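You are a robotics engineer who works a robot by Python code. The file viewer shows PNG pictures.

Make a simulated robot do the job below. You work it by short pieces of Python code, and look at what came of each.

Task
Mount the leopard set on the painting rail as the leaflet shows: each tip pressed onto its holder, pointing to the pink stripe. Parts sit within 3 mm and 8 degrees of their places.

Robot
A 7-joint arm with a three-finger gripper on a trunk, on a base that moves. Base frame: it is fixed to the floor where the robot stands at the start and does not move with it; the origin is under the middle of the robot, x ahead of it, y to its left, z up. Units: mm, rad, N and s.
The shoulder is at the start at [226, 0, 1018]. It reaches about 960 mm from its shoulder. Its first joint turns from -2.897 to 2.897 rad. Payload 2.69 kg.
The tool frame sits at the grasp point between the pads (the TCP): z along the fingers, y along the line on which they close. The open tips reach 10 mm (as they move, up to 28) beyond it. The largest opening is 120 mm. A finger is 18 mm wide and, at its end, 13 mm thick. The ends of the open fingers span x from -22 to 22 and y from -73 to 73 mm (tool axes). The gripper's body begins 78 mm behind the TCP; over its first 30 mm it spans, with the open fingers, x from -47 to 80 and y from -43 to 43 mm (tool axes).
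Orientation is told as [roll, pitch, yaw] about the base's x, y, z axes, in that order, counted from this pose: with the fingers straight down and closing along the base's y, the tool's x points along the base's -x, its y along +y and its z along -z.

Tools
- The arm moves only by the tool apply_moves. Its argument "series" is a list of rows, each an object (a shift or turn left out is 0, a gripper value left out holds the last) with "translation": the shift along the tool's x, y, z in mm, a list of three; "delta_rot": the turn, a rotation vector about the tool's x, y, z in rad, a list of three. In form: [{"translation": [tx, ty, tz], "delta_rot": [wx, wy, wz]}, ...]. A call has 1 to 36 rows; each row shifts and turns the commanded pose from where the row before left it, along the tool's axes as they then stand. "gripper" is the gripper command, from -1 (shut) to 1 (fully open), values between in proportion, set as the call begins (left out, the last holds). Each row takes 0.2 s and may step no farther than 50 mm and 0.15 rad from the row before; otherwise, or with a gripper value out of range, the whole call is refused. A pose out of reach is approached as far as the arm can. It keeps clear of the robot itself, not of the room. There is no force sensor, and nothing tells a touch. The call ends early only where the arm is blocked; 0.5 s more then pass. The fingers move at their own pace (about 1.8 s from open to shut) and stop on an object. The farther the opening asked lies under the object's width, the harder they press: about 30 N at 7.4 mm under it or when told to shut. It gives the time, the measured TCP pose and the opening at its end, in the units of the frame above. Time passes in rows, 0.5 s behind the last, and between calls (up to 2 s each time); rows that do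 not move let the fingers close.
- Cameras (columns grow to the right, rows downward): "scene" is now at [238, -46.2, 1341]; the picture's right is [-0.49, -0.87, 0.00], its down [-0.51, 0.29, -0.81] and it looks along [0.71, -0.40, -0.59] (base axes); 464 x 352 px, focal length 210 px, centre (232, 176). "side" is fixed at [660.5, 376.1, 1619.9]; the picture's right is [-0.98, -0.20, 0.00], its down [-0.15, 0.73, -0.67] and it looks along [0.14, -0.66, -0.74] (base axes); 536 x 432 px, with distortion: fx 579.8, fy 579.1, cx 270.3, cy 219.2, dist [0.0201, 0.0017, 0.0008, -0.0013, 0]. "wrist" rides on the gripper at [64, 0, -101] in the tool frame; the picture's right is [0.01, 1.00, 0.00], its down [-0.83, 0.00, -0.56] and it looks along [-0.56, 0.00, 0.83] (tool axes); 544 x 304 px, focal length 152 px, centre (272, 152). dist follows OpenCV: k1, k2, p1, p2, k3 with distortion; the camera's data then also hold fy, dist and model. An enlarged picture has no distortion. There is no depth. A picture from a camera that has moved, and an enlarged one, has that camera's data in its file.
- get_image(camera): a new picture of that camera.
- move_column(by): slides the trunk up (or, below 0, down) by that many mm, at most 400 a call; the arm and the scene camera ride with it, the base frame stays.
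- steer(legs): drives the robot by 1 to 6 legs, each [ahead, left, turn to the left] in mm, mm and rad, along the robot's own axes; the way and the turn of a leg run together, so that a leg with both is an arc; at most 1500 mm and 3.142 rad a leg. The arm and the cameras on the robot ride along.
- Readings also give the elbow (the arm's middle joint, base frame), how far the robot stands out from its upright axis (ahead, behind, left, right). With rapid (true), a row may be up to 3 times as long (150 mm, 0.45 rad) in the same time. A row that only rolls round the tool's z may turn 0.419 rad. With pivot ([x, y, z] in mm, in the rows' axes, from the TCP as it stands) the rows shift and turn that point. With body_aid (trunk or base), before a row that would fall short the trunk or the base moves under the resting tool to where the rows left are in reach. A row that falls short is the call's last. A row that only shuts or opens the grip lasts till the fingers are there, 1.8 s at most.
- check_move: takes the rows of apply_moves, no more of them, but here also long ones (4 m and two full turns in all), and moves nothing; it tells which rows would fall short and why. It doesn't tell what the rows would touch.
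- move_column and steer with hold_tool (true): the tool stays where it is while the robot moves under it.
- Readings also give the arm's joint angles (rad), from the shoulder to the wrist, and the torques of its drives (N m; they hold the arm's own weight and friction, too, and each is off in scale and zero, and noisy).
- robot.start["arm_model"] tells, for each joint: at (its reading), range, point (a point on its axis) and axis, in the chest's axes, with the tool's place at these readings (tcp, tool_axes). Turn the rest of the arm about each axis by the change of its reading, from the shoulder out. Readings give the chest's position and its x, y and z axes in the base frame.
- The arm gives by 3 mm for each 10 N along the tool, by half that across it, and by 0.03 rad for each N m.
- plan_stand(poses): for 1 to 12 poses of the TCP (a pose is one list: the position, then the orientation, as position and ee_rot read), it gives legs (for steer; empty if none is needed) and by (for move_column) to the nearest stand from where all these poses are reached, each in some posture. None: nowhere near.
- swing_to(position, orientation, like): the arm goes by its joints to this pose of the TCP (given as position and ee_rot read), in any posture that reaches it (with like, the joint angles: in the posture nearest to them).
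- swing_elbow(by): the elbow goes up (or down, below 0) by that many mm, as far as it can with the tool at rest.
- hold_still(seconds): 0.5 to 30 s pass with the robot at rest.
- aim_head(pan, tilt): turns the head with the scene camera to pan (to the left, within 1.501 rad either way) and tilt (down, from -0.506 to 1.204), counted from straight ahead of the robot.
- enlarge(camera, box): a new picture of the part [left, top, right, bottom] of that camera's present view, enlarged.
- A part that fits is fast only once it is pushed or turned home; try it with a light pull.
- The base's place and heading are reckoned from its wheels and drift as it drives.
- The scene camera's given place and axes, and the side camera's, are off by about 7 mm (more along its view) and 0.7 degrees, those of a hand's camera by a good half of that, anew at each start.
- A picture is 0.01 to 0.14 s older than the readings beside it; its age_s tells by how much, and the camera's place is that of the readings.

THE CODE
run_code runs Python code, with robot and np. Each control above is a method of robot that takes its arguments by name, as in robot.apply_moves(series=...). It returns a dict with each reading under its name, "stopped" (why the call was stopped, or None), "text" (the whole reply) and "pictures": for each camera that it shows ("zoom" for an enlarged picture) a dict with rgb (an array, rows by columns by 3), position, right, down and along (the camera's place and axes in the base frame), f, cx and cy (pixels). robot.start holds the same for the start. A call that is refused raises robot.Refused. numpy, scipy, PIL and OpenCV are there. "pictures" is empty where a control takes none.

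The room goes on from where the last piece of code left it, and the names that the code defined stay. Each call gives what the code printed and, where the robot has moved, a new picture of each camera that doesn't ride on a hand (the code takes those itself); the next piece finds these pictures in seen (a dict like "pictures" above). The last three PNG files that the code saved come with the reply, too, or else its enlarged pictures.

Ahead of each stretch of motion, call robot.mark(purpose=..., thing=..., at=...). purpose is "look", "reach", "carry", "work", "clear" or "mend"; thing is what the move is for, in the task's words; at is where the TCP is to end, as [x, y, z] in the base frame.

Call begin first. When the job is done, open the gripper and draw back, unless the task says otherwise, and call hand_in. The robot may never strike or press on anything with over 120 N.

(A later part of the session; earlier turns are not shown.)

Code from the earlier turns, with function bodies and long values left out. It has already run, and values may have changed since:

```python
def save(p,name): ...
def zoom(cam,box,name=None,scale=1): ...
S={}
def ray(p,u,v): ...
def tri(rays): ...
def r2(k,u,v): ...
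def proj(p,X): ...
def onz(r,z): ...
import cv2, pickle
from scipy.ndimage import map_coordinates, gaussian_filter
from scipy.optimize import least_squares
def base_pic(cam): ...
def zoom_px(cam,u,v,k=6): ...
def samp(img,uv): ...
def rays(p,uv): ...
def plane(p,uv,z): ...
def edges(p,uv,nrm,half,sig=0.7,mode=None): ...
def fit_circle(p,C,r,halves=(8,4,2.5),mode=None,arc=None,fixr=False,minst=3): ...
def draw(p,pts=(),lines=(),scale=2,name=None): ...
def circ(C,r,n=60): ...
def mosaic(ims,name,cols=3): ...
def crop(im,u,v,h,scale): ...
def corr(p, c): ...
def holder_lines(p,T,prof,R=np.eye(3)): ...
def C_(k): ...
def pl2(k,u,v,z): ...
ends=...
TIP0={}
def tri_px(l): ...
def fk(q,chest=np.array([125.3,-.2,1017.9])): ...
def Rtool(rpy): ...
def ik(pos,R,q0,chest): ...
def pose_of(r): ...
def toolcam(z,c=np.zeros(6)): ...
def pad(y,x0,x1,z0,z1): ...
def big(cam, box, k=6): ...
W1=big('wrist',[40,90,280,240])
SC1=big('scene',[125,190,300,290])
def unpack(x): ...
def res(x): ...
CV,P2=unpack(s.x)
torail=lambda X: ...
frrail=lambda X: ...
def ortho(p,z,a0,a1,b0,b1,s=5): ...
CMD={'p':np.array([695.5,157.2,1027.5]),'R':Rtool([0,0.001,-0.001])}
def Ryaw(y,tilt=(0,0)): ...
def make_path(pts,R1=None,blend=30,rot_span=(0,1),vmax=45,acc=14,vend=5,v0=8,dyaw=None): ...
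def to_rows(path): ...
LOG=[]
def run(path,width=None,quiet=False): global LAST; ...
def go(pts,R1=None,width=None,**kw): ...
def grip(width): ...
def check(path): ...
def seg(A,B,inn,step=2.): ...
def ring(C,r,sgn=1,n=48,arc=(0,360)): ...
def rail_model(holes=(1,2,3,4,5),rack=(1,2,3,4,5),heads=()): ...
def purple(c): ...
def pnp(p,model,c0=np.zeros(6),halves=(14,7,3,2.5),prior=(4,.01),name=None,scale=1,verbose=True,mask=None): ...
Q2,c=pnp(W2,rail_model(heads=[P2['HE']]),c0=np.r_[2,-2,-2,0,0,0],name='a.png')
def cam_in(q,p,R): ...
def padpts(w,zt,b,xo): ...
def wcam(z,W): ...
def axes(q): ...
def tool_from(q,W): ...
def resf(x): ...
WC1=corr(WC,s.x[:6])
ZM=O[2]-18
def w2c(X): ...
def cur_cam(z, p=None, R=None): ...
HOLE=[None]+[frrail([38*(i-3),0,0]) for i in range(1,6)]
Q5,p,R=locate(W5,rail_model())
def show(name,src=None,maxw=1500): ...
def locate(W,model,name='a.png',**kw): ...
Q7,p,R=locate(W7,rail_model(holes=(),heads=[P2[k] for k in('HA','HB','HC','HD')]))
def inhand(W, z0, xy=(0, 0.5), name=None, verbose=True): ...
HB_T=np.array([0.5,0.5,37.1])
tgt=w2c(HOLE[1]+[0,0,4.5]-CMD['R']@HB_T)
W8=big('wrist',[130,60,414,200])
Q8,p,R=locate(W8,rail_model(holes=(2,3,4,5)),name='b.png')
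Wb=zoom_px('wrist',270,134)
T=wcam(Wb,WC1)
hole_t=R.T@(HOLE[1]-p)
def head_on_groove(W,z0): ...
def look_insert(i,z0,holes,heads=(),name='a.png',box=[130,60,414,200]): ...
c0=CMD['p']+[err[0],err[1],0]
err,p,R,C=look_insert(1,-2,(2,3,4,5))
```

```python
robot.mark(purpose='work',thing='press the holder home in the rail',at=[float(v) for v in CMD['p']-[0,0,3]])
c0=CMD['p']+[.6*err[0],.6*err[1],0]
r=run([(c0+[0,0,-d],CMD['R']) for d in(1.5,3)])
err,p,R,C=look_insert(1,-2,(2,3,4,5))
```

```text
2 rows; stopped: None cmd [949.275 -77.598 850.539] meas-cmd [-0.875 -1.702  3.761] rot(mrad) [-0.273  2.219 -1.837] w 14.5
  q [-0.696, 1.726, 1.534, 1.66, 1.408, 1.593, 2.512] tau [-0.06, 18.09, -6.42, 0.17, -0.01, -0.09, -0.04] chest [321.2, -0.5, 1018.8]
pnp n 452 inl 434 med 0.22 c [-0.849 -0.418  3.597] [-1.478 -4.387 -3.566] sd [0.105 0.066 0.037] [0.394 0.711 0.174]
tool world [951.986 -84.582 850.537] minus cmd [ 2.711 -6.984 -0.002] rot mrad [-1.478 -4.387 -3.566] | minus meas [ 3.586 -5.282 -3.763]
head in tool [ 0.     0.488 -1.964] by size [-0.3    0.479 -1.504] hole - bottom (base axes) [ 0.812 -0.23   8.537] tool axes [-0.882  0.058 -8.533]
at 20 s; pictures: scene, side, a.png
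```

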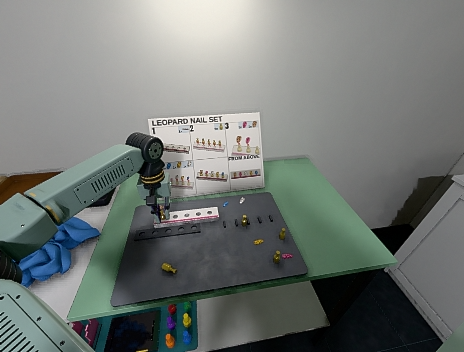

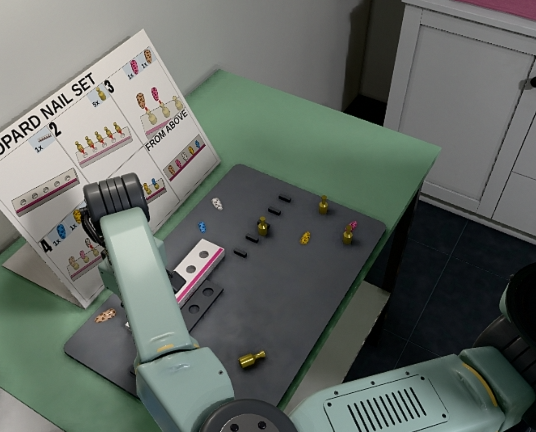

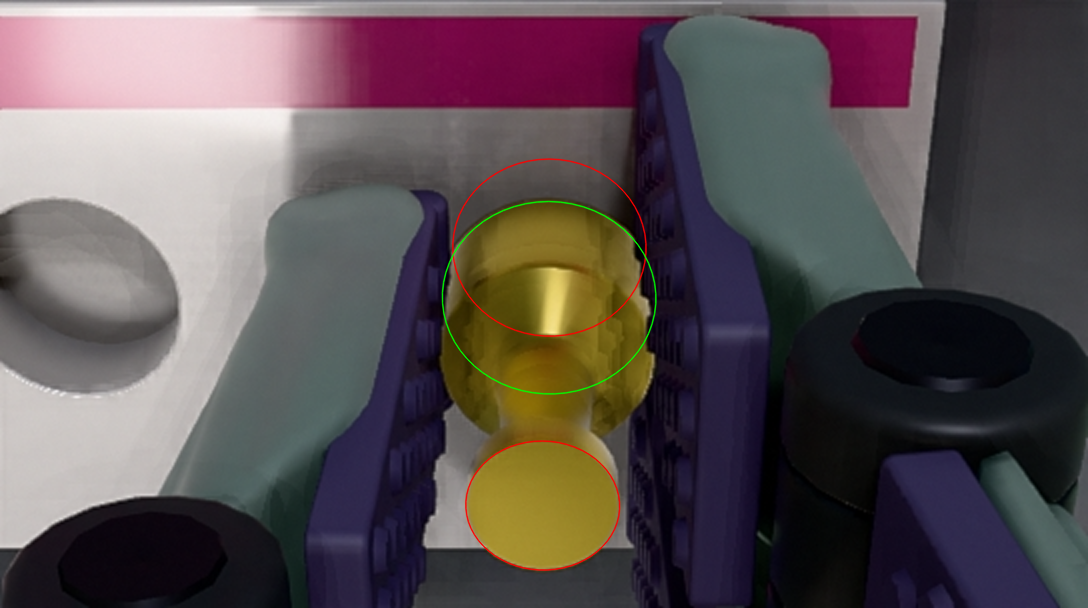

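```python
robot.mark(purpose='work',thing='light pull on the holder',at=[float(v) for v in CMD['p']+[0,0,4.8]])
c0=CMD['p'].copy()
r=run([(c0+[0,0,d],CMD['R']) for d in(2.5,4,4.8)])
err,p,R,C=look_insert(1,-2,(2,3,4,5))
```

```text
3 rows; stopped: None cmd [949.275 -77.598 855.339] meas-cmd [-0.975 -2.202 -0.539] rot(mrad) [0.058 3.162 0.163] w 14.5
  q [-0.695, 1.73, 1.534, 1.662, 1.407, 1.595, 2.508] tau [0.28, 22.28, -9.21, 0.27, -0.29, 0.09, -0.06] chest [321.7, -0.5, 1018.5]
pnp n 447 inl 419 med 0.2 c [-0.861 -1.035 -0.594] [-0.385 -3.495 -2.786] sd [0.11  0.067 0.037] [0.396 0.746 0.176]
tool world [951.903 -85.041 851.066] minus cmd [ 2.627 -7.443 -4.273] rot mrad [-0.385 -3.495 -2.786] | minus meas [ 3.603 -5.241 -3.734]
head in tool [ 0.     0.501 -1.973] by size [-0.281  0.493 -1.542] hole - bottom (base axes) [0.925 0.175 8.   ] tool axes [-0.84   0.483 -7.996]
at 21 s; pictures: scene, side, a.png
```

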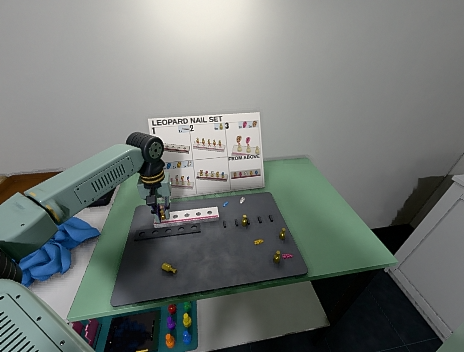

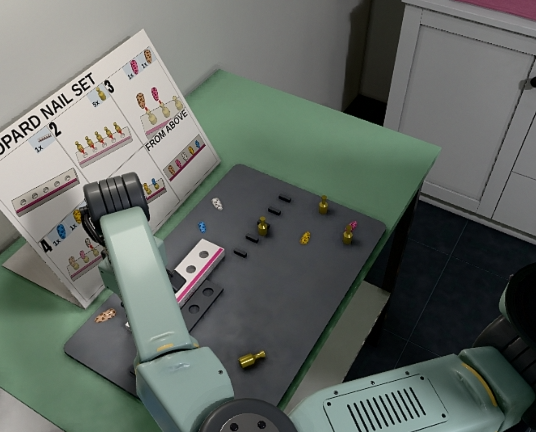

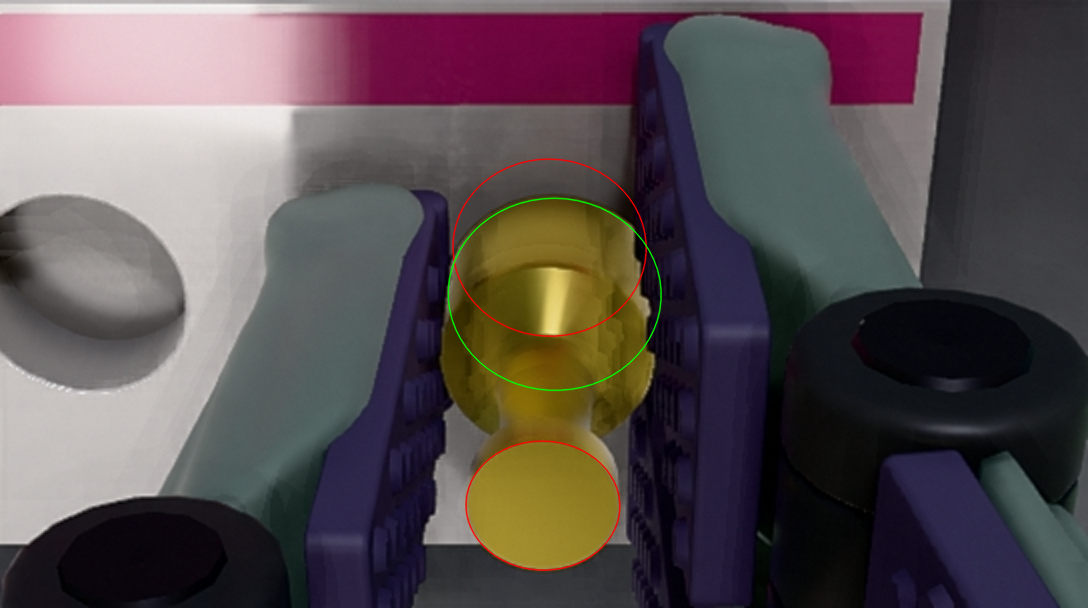

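```python
ims=[]
for Q,i in((Q5,1),(Q5,2),(Q5,3),(Q5,4)):
    im0=crop(draw(Q,scale=4),*proj(Q,HOLE[i]),230,4)
    im=crop(draw(Q,lines=[(proj(Q,circ(HOLE[i]-[0,0,d],8.5)),c) for d,c in((0,(255,255,0)),(8,(255,0,0)),(10,(0,255,0)),(12,(0,0,255)))],scale=4),*proj(Q,HOLE[i]),230,4)
    ims.append((im0,im))
mosaic([a for a,b in ims[1:]]+[b for a,b in ims[1:]],'a.png',3)
z=corr(zoom_px('scene',163,214),CV['sc1'])
L=[(proj(z,p+np.array(s_)@R.T),(255,255,0)) for s_ in([[21.5,7.2,28.3],[4.5,7.2,28.3]],[[8.5,-7.2,28.3],[-8.5,-7.2,28.3]],[[21.5,7.2,28.3],[21.5,20,28.3]])]
im=draw(z,scale=6); im2=draw(z,lines=L+[(proj(z,circ(HOLE[1],8.5)),(0,255,0))],scale=6)
mosaic([crop(i,232,176,380,6) for i in(im,im2)],'b.png',2)
```

```text
at 21 s; pictures: a.png, b.png
```

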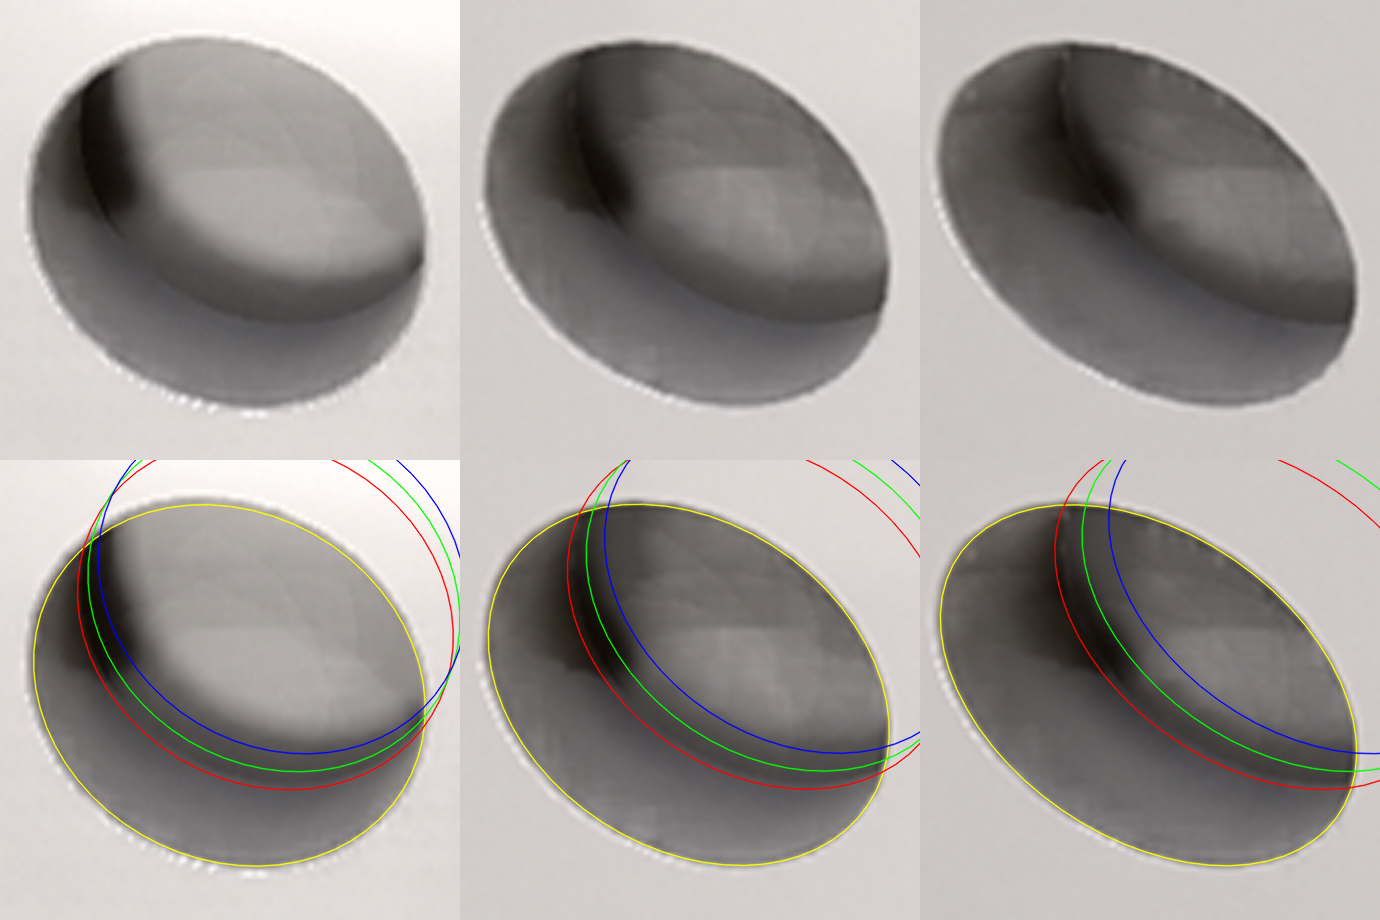

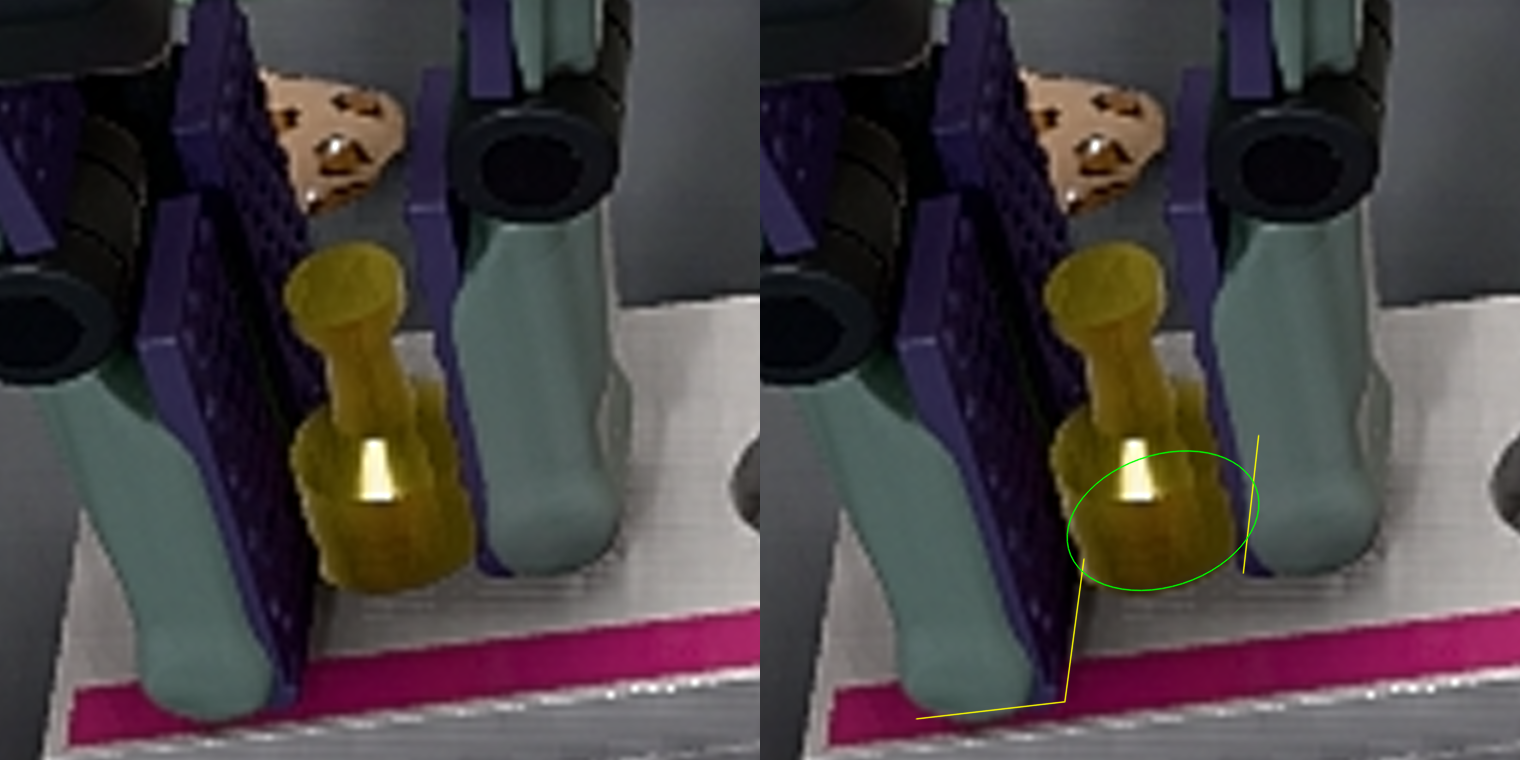

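```python
c0=CMD['p'].copy()
r=run([(c0+[0,0,d],CMD['R']) for d in(.8,1.5)])
err,p,R,C=look_insert(1,-2,(2,3,4,5))
```

```text
2 rows; stopped: None cmd [949.275 -77.598 856.839] meas-cmd [ 0.225 -1.802  0.961] rot(mrad) [-1.487  4.774 -2.832] w 14.5
  q [-0.693, 1.731, 1.531, 1.655, 1.403, 1.599, 2.515] tau [-0.43, 21.77, -9.36, -0.93, -0.1, 0.03, 0.04] chest [321.6, -0.6, 1018.6]
pnp n 450 inl 425 med 0.25 c [ 0.397 -0.709  0.39 ] [-1.313 -2.492 -4.399] sd [0.116 0.07  0.039] [0.415 0.769 0.18 ]
tool world [953.02  -84.906 853.511] minus cmd [ 3.745 -7.308 -3.328] rot mrad [-1.313 -2.492 -4.399] | minus meas [ 3.52  -5.506 -4.289]
head in tool [ 0.     0.491 -1.977] by size [-0.261  0.484 -1.575] hole - bottom (base axes) [-0.151  0.085  5.552] tool axes [ 0.156  0.027 -5.552]
at 22 s; pictures: scene, side, a.png
```

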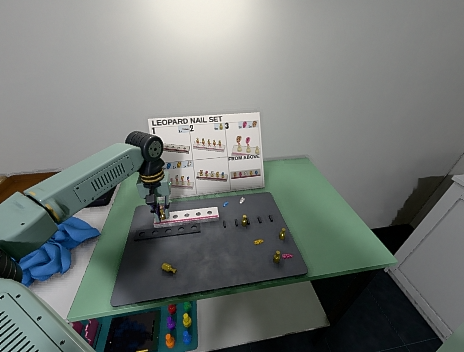

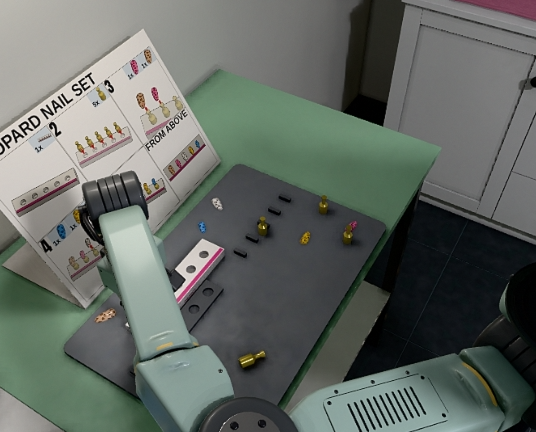

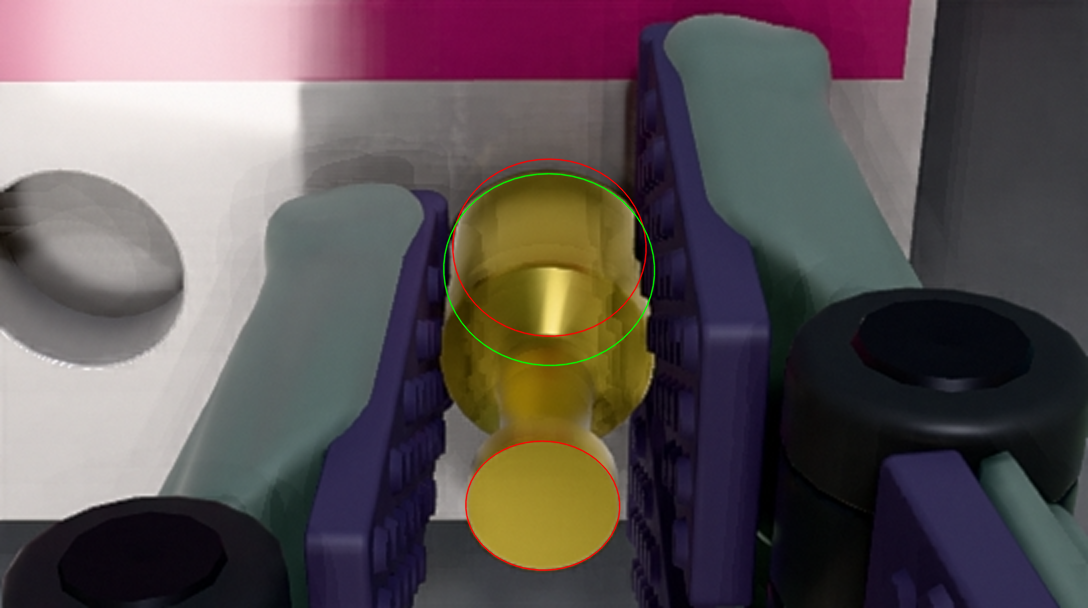

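```python
def jac(q,chest,ext=35):
    P,R,_=fk(q,chest); X=P+R@[0,0,ext]; J=np.zeros((3,7))
    for i in range(7):
        d=np.array(q,float); d[i]+=1e-5; P2_,R2,_=fk(d,chest); J[:,i]=(P2_+R2@[0,0,ext]-X)/1e-5/1000
    return J
SIG=np.array([.2,.3,.2,.2,.06,.08,.04])
def force(r,base):
    J=jac(r['joint angles'],np.array(r['chest position'])); d=np.array(r['joint torques'])-base
    F=np.linalg.lstsq(J.T/SIG[:,None],d/SIG,rcond=None)[0]; return F   # force by the hand on the world
idx=[i for i,(c,r) in enumerate(LOG) if abs(c['p'][0]-949)<3]
base=np.mean([LOG[i][1]['joint torques'] for i in(idx[0],idx[1],idx[2],idx[-1])],0)
for i in idx: print(i,LOG[i][0]['p'],force(LOG[i][1],base).round(1))
```

```text
3 [949.457 -78.914 872.139] [ 0.3  0.1 -0. ]
8 [950.234 -78.847 866.539] [ 0.3 -0.3 -0.8]
9 [948.985 -77.892 863.039] [-0.5  0.3  0.8]
10 [948.794 -77.462 853.539] [-0.5  0.2 -1.4]
11 [949.275 -77.598 850.539] [ 0.2 -0.7 -8.7]
12 [949.275 -77.598 855.339] [-1.  -0.7  0. ]
13 [949.275 -77.598 856.839] [-0.1 -0.1  0. ]
at 22 s; pictures: none, as the robot has not moved
```

```python
robot.mark(purpose='work',thing='lift the holder clear and press it home again',at=[float(v) for v in CMD['p']-[0,0,8]])
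r=go([CMD['p']+[0,0,10]],vmax=5,acc=2,v0=2.5,vend=2)
err,p,R,C=look_insert(1,-2,(2,3,4,5)); print(force(r,base).round(1))
```

```text
4 rows; stopped: None cmd [949.275 -77.598 866.839] meas-cmd [-0.075 -0.302  1.161] rot(mrad) [-1.487  4.774 -2.832] w 14.5
  q [-0.696, 1.744, 1.517, 1.651, 1.389, 1.611, 2.517] tau [-0.48, 22.06, -9.03, -1.0, -0.11, 0.19, 0.06] chest [321.6, -0.6, 1018.6]
pnp n 469 inl 443 med 0.24 c [-0.059  0.504  0.777] [-1.288 -2.415 -3.883] sd [0.135 0.077 0.044] [0.433 0.839 0.178]
tool world [952.569 -83.66  863.892] minus cmd [ 3.294 -6.062 -2.947] rot mrad [-1.288 -2.415 -3.883] | minus meas [ 3.369 -5.76  -4.108]
head in tool [ 0.     0.486 -1.964] by size [-0.087  0.484 -1.83 ] hole - bottom (base axes) [ 0.305 -1.158 -4.817] tool axes [-0.664 -0.985  4.819]
[-0.4  0.3 -0.1]
at 23 s; pictures: scene, side, a.png
```

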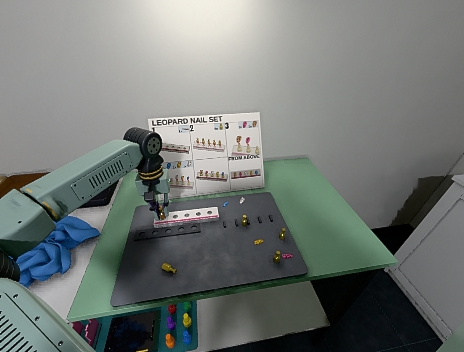

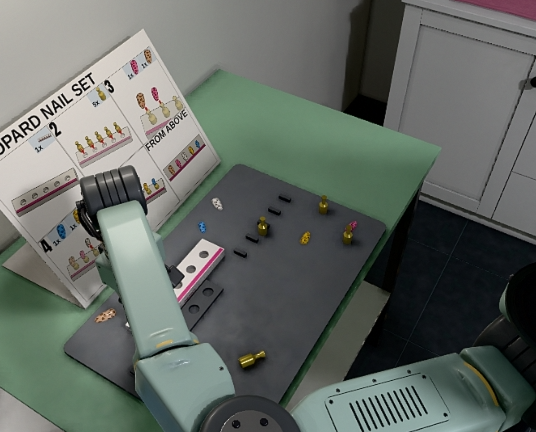

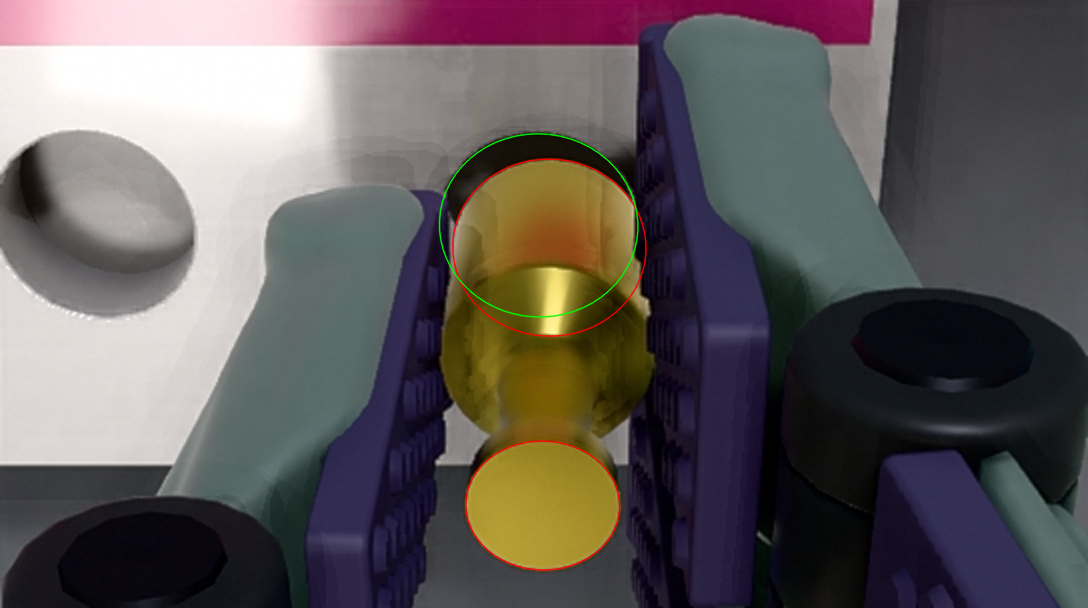

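```python
r=go([CMD['p']+[0,-.4,-3.7]],vmax=3,acc=1,v0=2,vend=1.5)
err,p,R,C=look_insert(1,-2,(2,3,4,5)); print(force(r,base).round(1))
```

```text
3 rows; stopped: None cmd [949.275 -77.998 863.139] meas-cmd [-0.175 -1.902  0.561] rot(mrad) [-1.487  4.774 -2.832] w 14.5
  q [-0.695, 1.74, 1.522, 1.653, 1.395, 1.606, 2.513] tau [0.16, 21.18, -8.83, -1.06, 0.06, -0.03, 0.04] chest [321.6, -0.6, 1018.6]
pnp n 460 inl 436 med 0.22 c [-0.283 -0.294  0.658] [-1.134 -2.774 -3.692] sd [0.127 0.078 0.042] [0.446 0.807 0.187]
tool world [952.386 -84.831 860.092] minus cmd [ 3.111 -6.833 -3.047] rot mrad [-1.134 -2.774 -3.692] | minus meas [ 3.286 -4.931 -3.608]
head in tool [ 0.     0.491 -1.966] by size [-0.061  0.49  -1.872] hole - bottom (base axes) [ 0.472  0.002 -1.019] tool axes [-0.441  0.162  1.021]
[ 0.6 -0.4 -1.7]
at 24 s; pictures: scene, side, a.png
```

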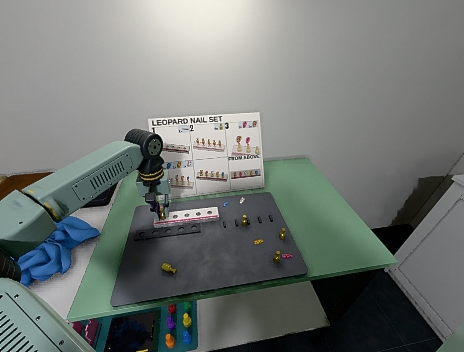

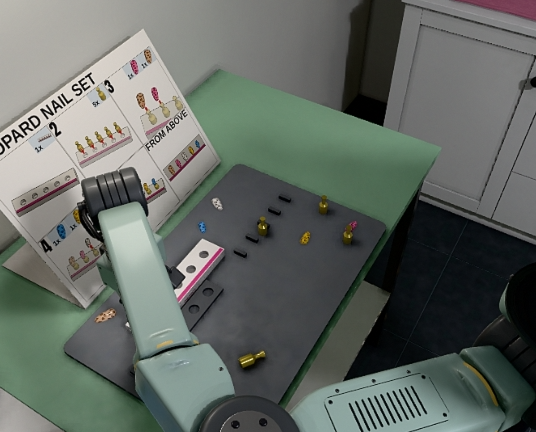

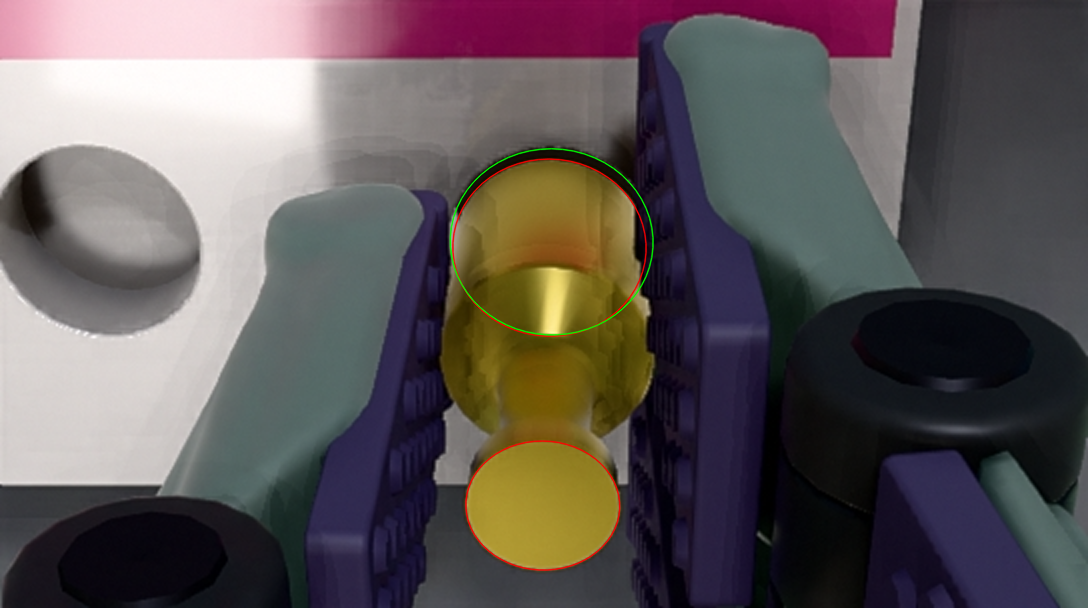

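```python
c0=CMD['p']+[.15,.15,0]
r=run([(c0+[0,0,-d],CMD['R']) for d in(1,3,5.5,8,10.5,12.5,14,15)])
err,p,R,C=look_insert(1,-2,(2,3,4,5)); print(force(r,base).round(1))
```

```text
8 rows; stopped: None cmd [949.425 -77.848 848.139] meas-cmd [ 0.075 -0.952  6.661] rot(mrad) [ 0.334  0.943 -0.838] w 14.5
  q [-0.693, 1.728, 1.536, 1.658, 1.412, 1.592, 2.508] tau [0.96, 16.42, -5.7, 0.89, -0.39, -0.54, -0.05] chest [321.1, -0.4, 1018.9]
pnp n 451 inl 432 med 0.22 c [-0.198 -0.862  5.709] [ 0.346 -7.032 -2.163] sd [0.103 0.064 0.035] [0.382 0.697 0.166]
tool world [953.09  -85.006 850.367] minus cmd [ 3.664 -7.158  2.228] rot mrad [ 0.346 -7.032 -2.163] | minus meas [ 3.59  -6.206 -4.433]
head in tool [ 0.     0.488 -2.103] by size [-0.364  0.479 -1.544] hole - bottom (base axes) [-0.391  0.124  8.566] tool axes [ 0.354  0.009 -8.569]
[  0.   -2.8 -12. ]
at 26 s; pictures: scene, side, a.png
```

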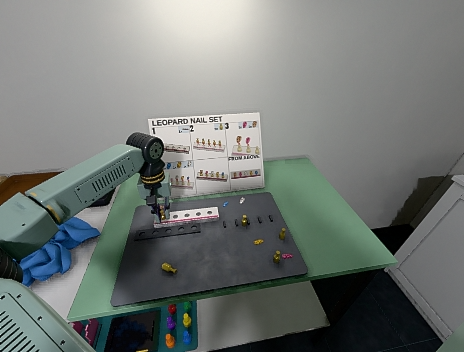

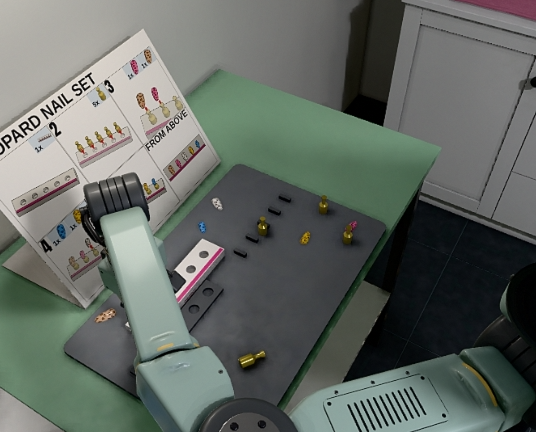

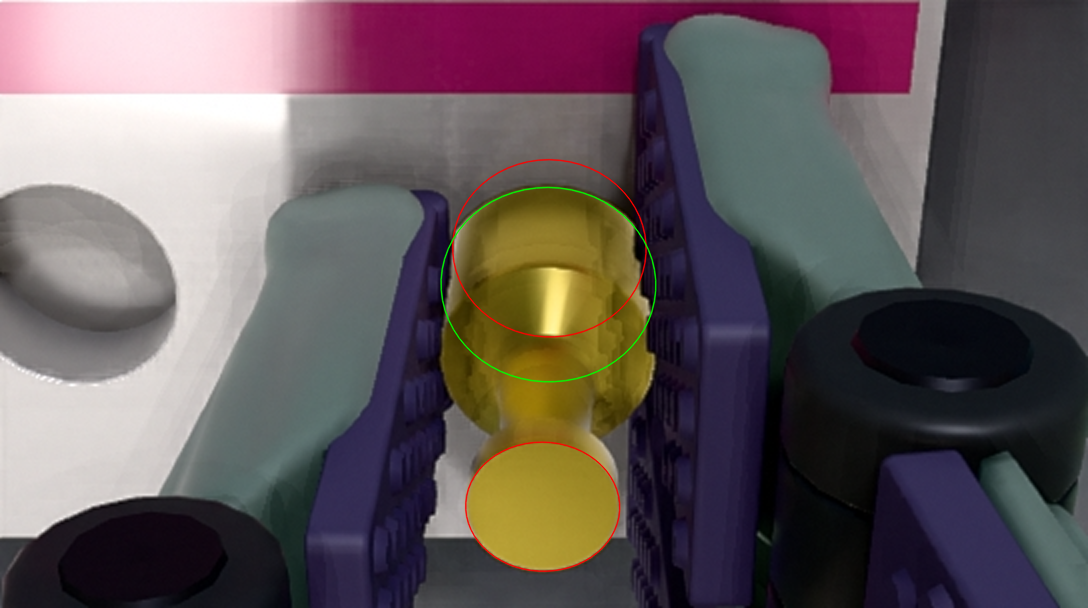

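```python
robot.mark(purpose='work',thing='light pull on the holder',at=[float(CMD['p'][0]),float(CMD['p'][1]),854.9])
c0=CMD['p'].copy()
r=run([(c0+[0,0,d],CMD['R']) for d in(3,5.2,6.3,6.75)])
err,p,R,C=look_insert(1,-2,(2,3,4,5)); print(force(r,base).round(1))
```

```text
4 rows; stopped: None cmd [949.425 -77.848 854.889] meas-cmd [ 0.575 -1.752 -0.289] rot(mrad) [-2.429  5.109 -2.83 ] w 14.5
  q [-0.693, 1.728, 1.534, 1.655, 1.407, 1.595, 2.513] tau [-0.11, 22.49, -9.25, -0.87, -0.09, 0.19, 0.04] chest [321.6, -0.6, 1018.6]
pnp n 445 inl 430 med 0.24 c [ 0.415 -0.443 -0.096] [-1.716 -2.185 -3.8  ] sd [0.109 0.066 0.036] [0.388 0.734 0.17 ]
tool world [953.171 -84.895 851.066] minus cmd [ 3.746 -7.047 -3.823] rot mrad [-1.716 -2.185 -3.8  ] | minus meas [ 3.171 -5.295 -3.534]
head in tool [ 0.     0.538 -2.074] by size [-0.244  0.531 -1.698] hole - bottom (base axes) [-0.306  0.044  7.9  ] tool axes [ 0.282 -0.068 -7.9  ]
[-0.4  0.1  0.5]
at 26 s; pictures: scene, side, a.png
```

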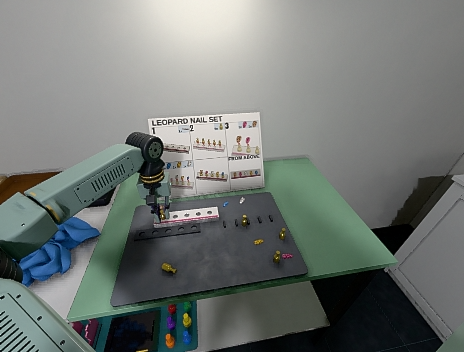

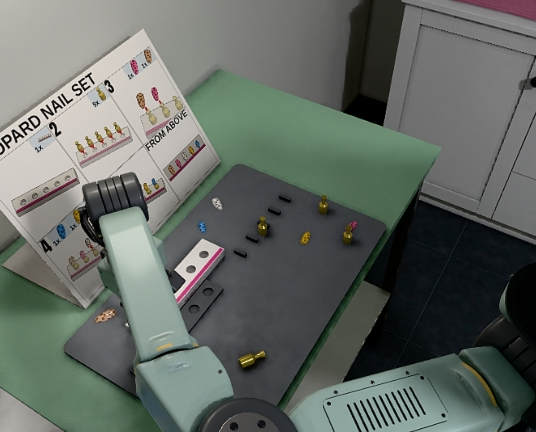

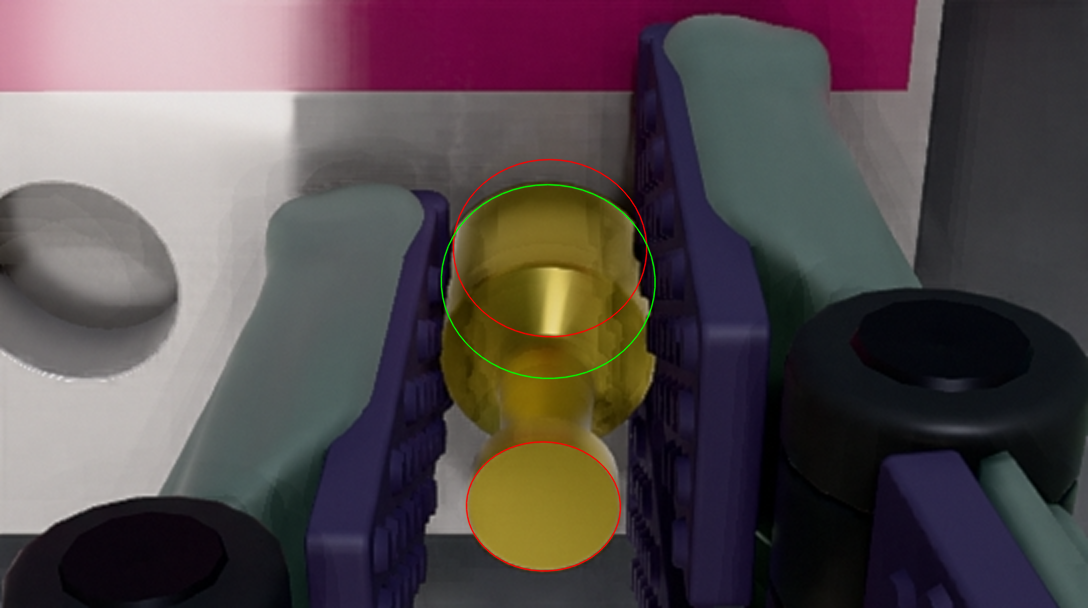

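```python
robot.mark(purpose='clear',thing='holder in the first hole',at=[float(v) for v in CMD['p']+[0,0,45]])
r=run([(CMD['p']+[0,0,-1],CMD['R']),(CMD['p']+[0,0,-1],CMD['R']),(CMD['p']+[0,0,-1],CMD['R'])],width=27)
err,p,R,C=look_insert(1,-2,(2,3,4,5),name='b.png')
Wb=zoom_px('wrist',270,134); Qb=cur_cam(Wb,p,R); C,r_,e,E=fit_circle(Qb,HOLE[1]+[0,0,32],5,halves=(7,4,2.5)); print('head (rail frame)',torail(C),r_)
```

```text
3 rows; stopped: None cmd [949.425 -77.848 853.889] meas-cmd [ 0.575 -1.752  0.811] rot(mrad) [-2.429  5.109 -2.83 ] w 27.1
  q [-0.693, 1.728, 1.534, 1.655, 1.407, 1.595, 2.513] tau [-0.14, 21.86, -9.17, -0.58, -0.03, 0.07, -0.01] chest [321.6, -0.5, 1018.6]
pnp n 429 inl 411 med 0.26 c [ 0.371 -0.401  1.013] [-1.757 -2.544 -3.85 ] sd [0.107 0.067 0.036] [0.396 0.718 0.171]
tool world [953.162 -84.861 851.197] minus cmd [ 3.737 -7.013 -2.691] rot mrad [-1.757 -2.544 -3.85 ] | minus meas [ 3.162 -5.261 -3.503]
head in tool [ 0.     0.542 -0.723] by size [ 0.077  0.544 -0.843] hole - bottom (base axes) [-0.315  0.011  9.119] tool axes [ 0.273 -0.103 -9.12 ]
head (rail frame) [-76.151  -0.538  32.   ] 4.95447315608398
at 28 s; pictures: scene, side, b.png
```

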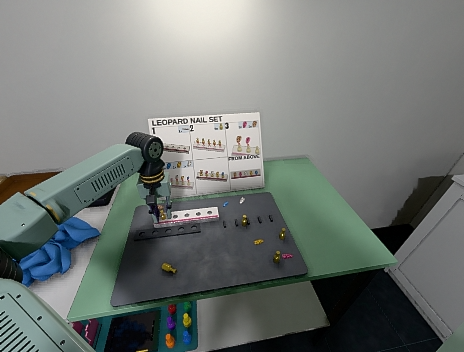

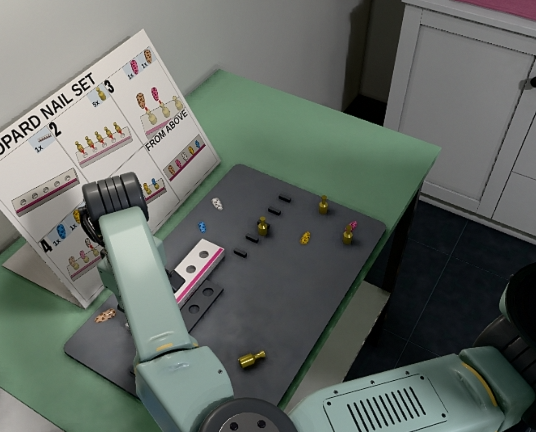

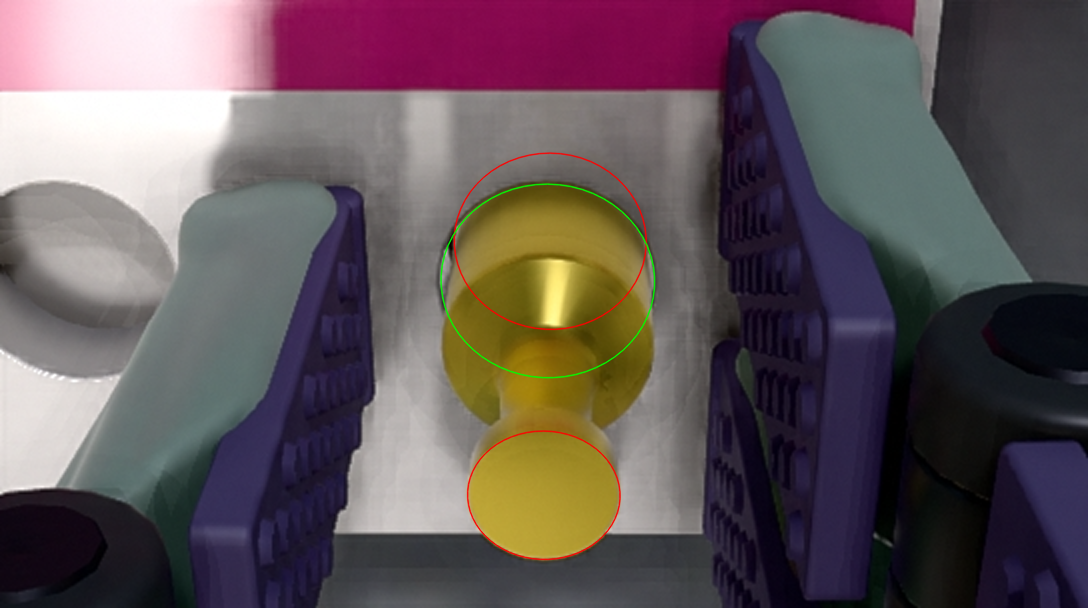

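```python
def collect(q,model,h=2.5):
    M,ty=model; H,W=q['rgb'].shape[:2]; img=gaussian_filter(q['rgb'].astype(float),(.7,.7,0))
    uv=proj(q,M[:,0]); t=proj(q,M[:,1])-uv; n=np.stack([t[:,1],-t[:,0]],1); n/=np.linalg.norm(n,axis=1,keepdims=True)
    n*=np.sign(((proj(q,M[:,2])-uv)*n).sum(1))[:,None]
    ok=(uv[:,0]>h+4)&(uv[:,0]<W-h-4)&(uv[:,1]>h+4)&(uv[:,1]<H-h-4); E=uv.copy(); st=np.zeros(len(uv))
    for tt,mode in((0,[0,1,0]),(1,[-.5,1,-.2]),(2,None),(3,None)):
        m=ok&(ty==tt)
        if m.any(): E[m],st[m]=edges(q,uv[m],n[m],h,mode=mode)
    ci,co=samp(img,E+3*n),samp(img,E-3*n); sat=lambda c:(c.max(-1)-c.min(-1))/(c.max(-1)+8)
    white=(sat(ci)<.14)&(ci[:,0]>=ci[:,1]-3)
    good=np.where(ty==0,white&(st>8)&~purple(co)&(sat(co)<.35),np.where(ty==1,white&(co[:,0]>co[:,1]*1.25)&(co[:,0]>co[:,2]),np.where(ty==2,(st>3)&~purple(ci)&~purple(co)&(sat(ci)<.25),(st>3)&(ci[:,0]>1.5*ci[:,2]))))
    return ok&good,E,n
PAR0=dict(bb=24.,bs=-16.,al=-105.,ar=105.,rh=8.5,ka=-59.2,kb=-46.73,kz=-12.1,kth=0.0012,rk=9.05)
PAR=dict(PAR0)
def rail_model(holes=(1,2,3,4,5),rack=(1,2,3,4,5),heads=(),P=None):
    P=P or PAR
    M=[(seg([-103,P['bb'],0],[103,P['bb'],0],[0,-.5,0]),0),(seg([-101,P['bs'],0],[101,P['bs'],0],[0,.5,0]),1),
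       (seg([P['al'],-22,0],[P['al'],22,0],[.5,0,0],1.),0),(seg([P['ar'],-22,0],[P['ar'],22,0],[-.5,0,0],1.),0)]
    M+=[(ring(frrail([38*(i-3),0,0]),P['rh']),0) for i in holes]
    M+=[(ring(frrail([P['ka']+40*(i-3),P['kb']+40*(i-3)*P['kth'],P['kz']]),P['rk']),2) for i in rack]
    M+=[(ring(np.array(C),5,-1),3) for C in heads]
    return np.concatenate([m for m,t in M]),np.concatenate([[t]*len(m) for m,t in M])
QSI=corr(S['si_c'],CV['side']); QSC=corr(SC1,CV['sc1'])
V=[(Q2,dict(heads=[P2['HE']]),1),(Q5,dict(holes=(2,3,4,5)),1),(Q8,dict(holes=(2,3,4,5)),1),(QSI,dict(heads=[P2['HE']]),0),(QSC,dict(heads=[P2[k] for k in('HA','HB','HC','HD','HE')]),0)]
data=[collect(q,rail_model(**kw),3.5) for q,kw,_ in V]; keys=list(PAR0)
def resb(x,usef=True):
    P=dict(zip(keys,x[:len(keys)])); r=[]
    for j,((q,kw,isw),(ok,E,n)) in enumerate(zip(V,data)):
        c=x[len(keys)+1+6*j:len(keys)+7+6*j]; qq=corr(q,c)
        if isw and usef: qq['f']=q['f']*(1+x[len(keys)])
        M,_=rail_model(P=P,**kw); e=((proj(qq,M[ok,0])-E[ok])*n[ok]).sum(1)/.4
        r+=[np.sign(e)*np.sqrt(np.log1p(e*e))*.5,c[:3]/3,c[3:]/.005]
    r+=[[x[len(keys)]/.01]]
    return np.concatenate(r)
x0=np.r_[[PAR0[k] for k in keys],0,np.zeros(6*len(V))]
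for usef in(False,True):
    s=least_squares(resb,x0,x_scale='jac',args=(usef,)); print(round(s.cost,1),{k:round(v,4) for k,v in zip(keys,s.x)},'f',s.x[len(keys)]); print((s.x[len(keys)+1:].reshape(-1,6)*[1,1,1,1e3,1e3,1e3]).round(2))
    if not usef: sfix=s
```

```text
66.5 {'bb': np.float64(24.0263), 'bs': np.float64(-15.9417), 'al': np.float64(-104.9013), 'ar': np.float64(104.8628), 'rh': np.float64(8.5666), 'ka': np.float64(-59.2123), 'kb': np.float64(-46.6134), 'kz': np.float64(-12.2827), 'kth': np.float64(0.0006), 'rk': np.float64(9.053)} f 9.795566046872536e-21
[[-0.05  0.01 -0.42 -0.29 -1.32 -0.22]
 [ 0.18  0.15 -0.17 -1.    0.32 -0.64]
 [ 0.14  0.14 -0.17 -0.97  0.1  -0.62]
 [ 0.12 -0.4   0.07  0.43 -0.14 -0.35]
 [ 0.23  0.08  0.1   0.03  0.27 -0.19]]
66.4 {'bb': np.float64(24.0237), 'bs': np.float64(-15.9413), 'al': np.float64(-104.8959), 'ar': np.float64(104.8566), 'rh': np.float64(8.5666), 'ka': np.float64(-59.2083), 'kb': np.float64(-46.6195), 'kz': np.float64(-12.2693), 'kth': np.float64(0.0006), 'rk': np.float64(9.0539)} f 0.001016037334195715
[[-0.16  0.05 -0.21 -0.3  -1.29 -0.26]
 [ 0.12  0.17 -0.04 -0.98  0.47 -0.67]
 [ 0.08  0.16 -0.04 -0.95  0.25 -0.65]
 [ 0.11 -0.42  0.04  0.43 -0.16 -0.34]
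 [ 0.24  0.08  0.1   0.04  0.28 -0.2 ]]
at 28 s; pictures: none, as the robot has not moved
```

```python
PAR.update(dict(zip(keys,sfix.x[:len(keys)])))
CSI=CV['side']; 
TV={'tan':[QSI,QSC,Q2],'blue':[corr(S['si_a'],CSI),QSC,Q2],'white':[corr(S['si_a'],CSI),QSC,corr(W1,CV['w1'])],'yellow':[corr(S['si_b'],CSI),QSC,corr(W1,CV['w1'])],'pink':[corr(S['si_b'],CSI),QSC,Q7]}
def ortho_at(p,C,ang,hl=24,hw=14,s=8):
    a,b=np.meshgrid(-hl+(np.arange(2*hl*s)+.5)/s,hw-(np.arange(2*hw*s)+.5)/s)
    e1=np.array([np.cos(ang),np.sin(ang),0]);e2=np.array([-np.sin(ang),np.cos(ang),0])
    uv=proj(p,np.asarray(C)+a[...,None]*e1+b[...,None]*e2).astype(np.float32)-.5
    return cv2.remap(p['rgb'],uv[...,0],uv[...,1],cv2.INTER_CUBIC)
ims=[]
for k in TV:
    a,b=ends[k]; cc=lambda e:corr(S[e[0]],CV['side' if e[0].startswith('si') else 'sc0'])
    A,B=plane(cc(a),np.array(a[1:])/2,ZM+1),plane(cc(b),np.array(b[1:])/2,ZM+1); d=A-B; TIP0[k]=(np.r_[(A+B)[:2]/2,ZM],np.arctan2(d[1],d[0]))
    ims+=[ortho_at(q,*TIP0[k]) for q in TV[k]]
mosaic(ims,'a.png',3)
z=corr(zoom_px('side',353,226),CSI); z2=corr(zoom_px('side',306,238),CSI)
mosaic([crop(draw(Q7,scale=4),215,405,330,4),crop(draw(W1,scale=5),68,108,330,5)],'b.png',2)
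```

```text
at 28 s; pictures: a.png, b.png
```

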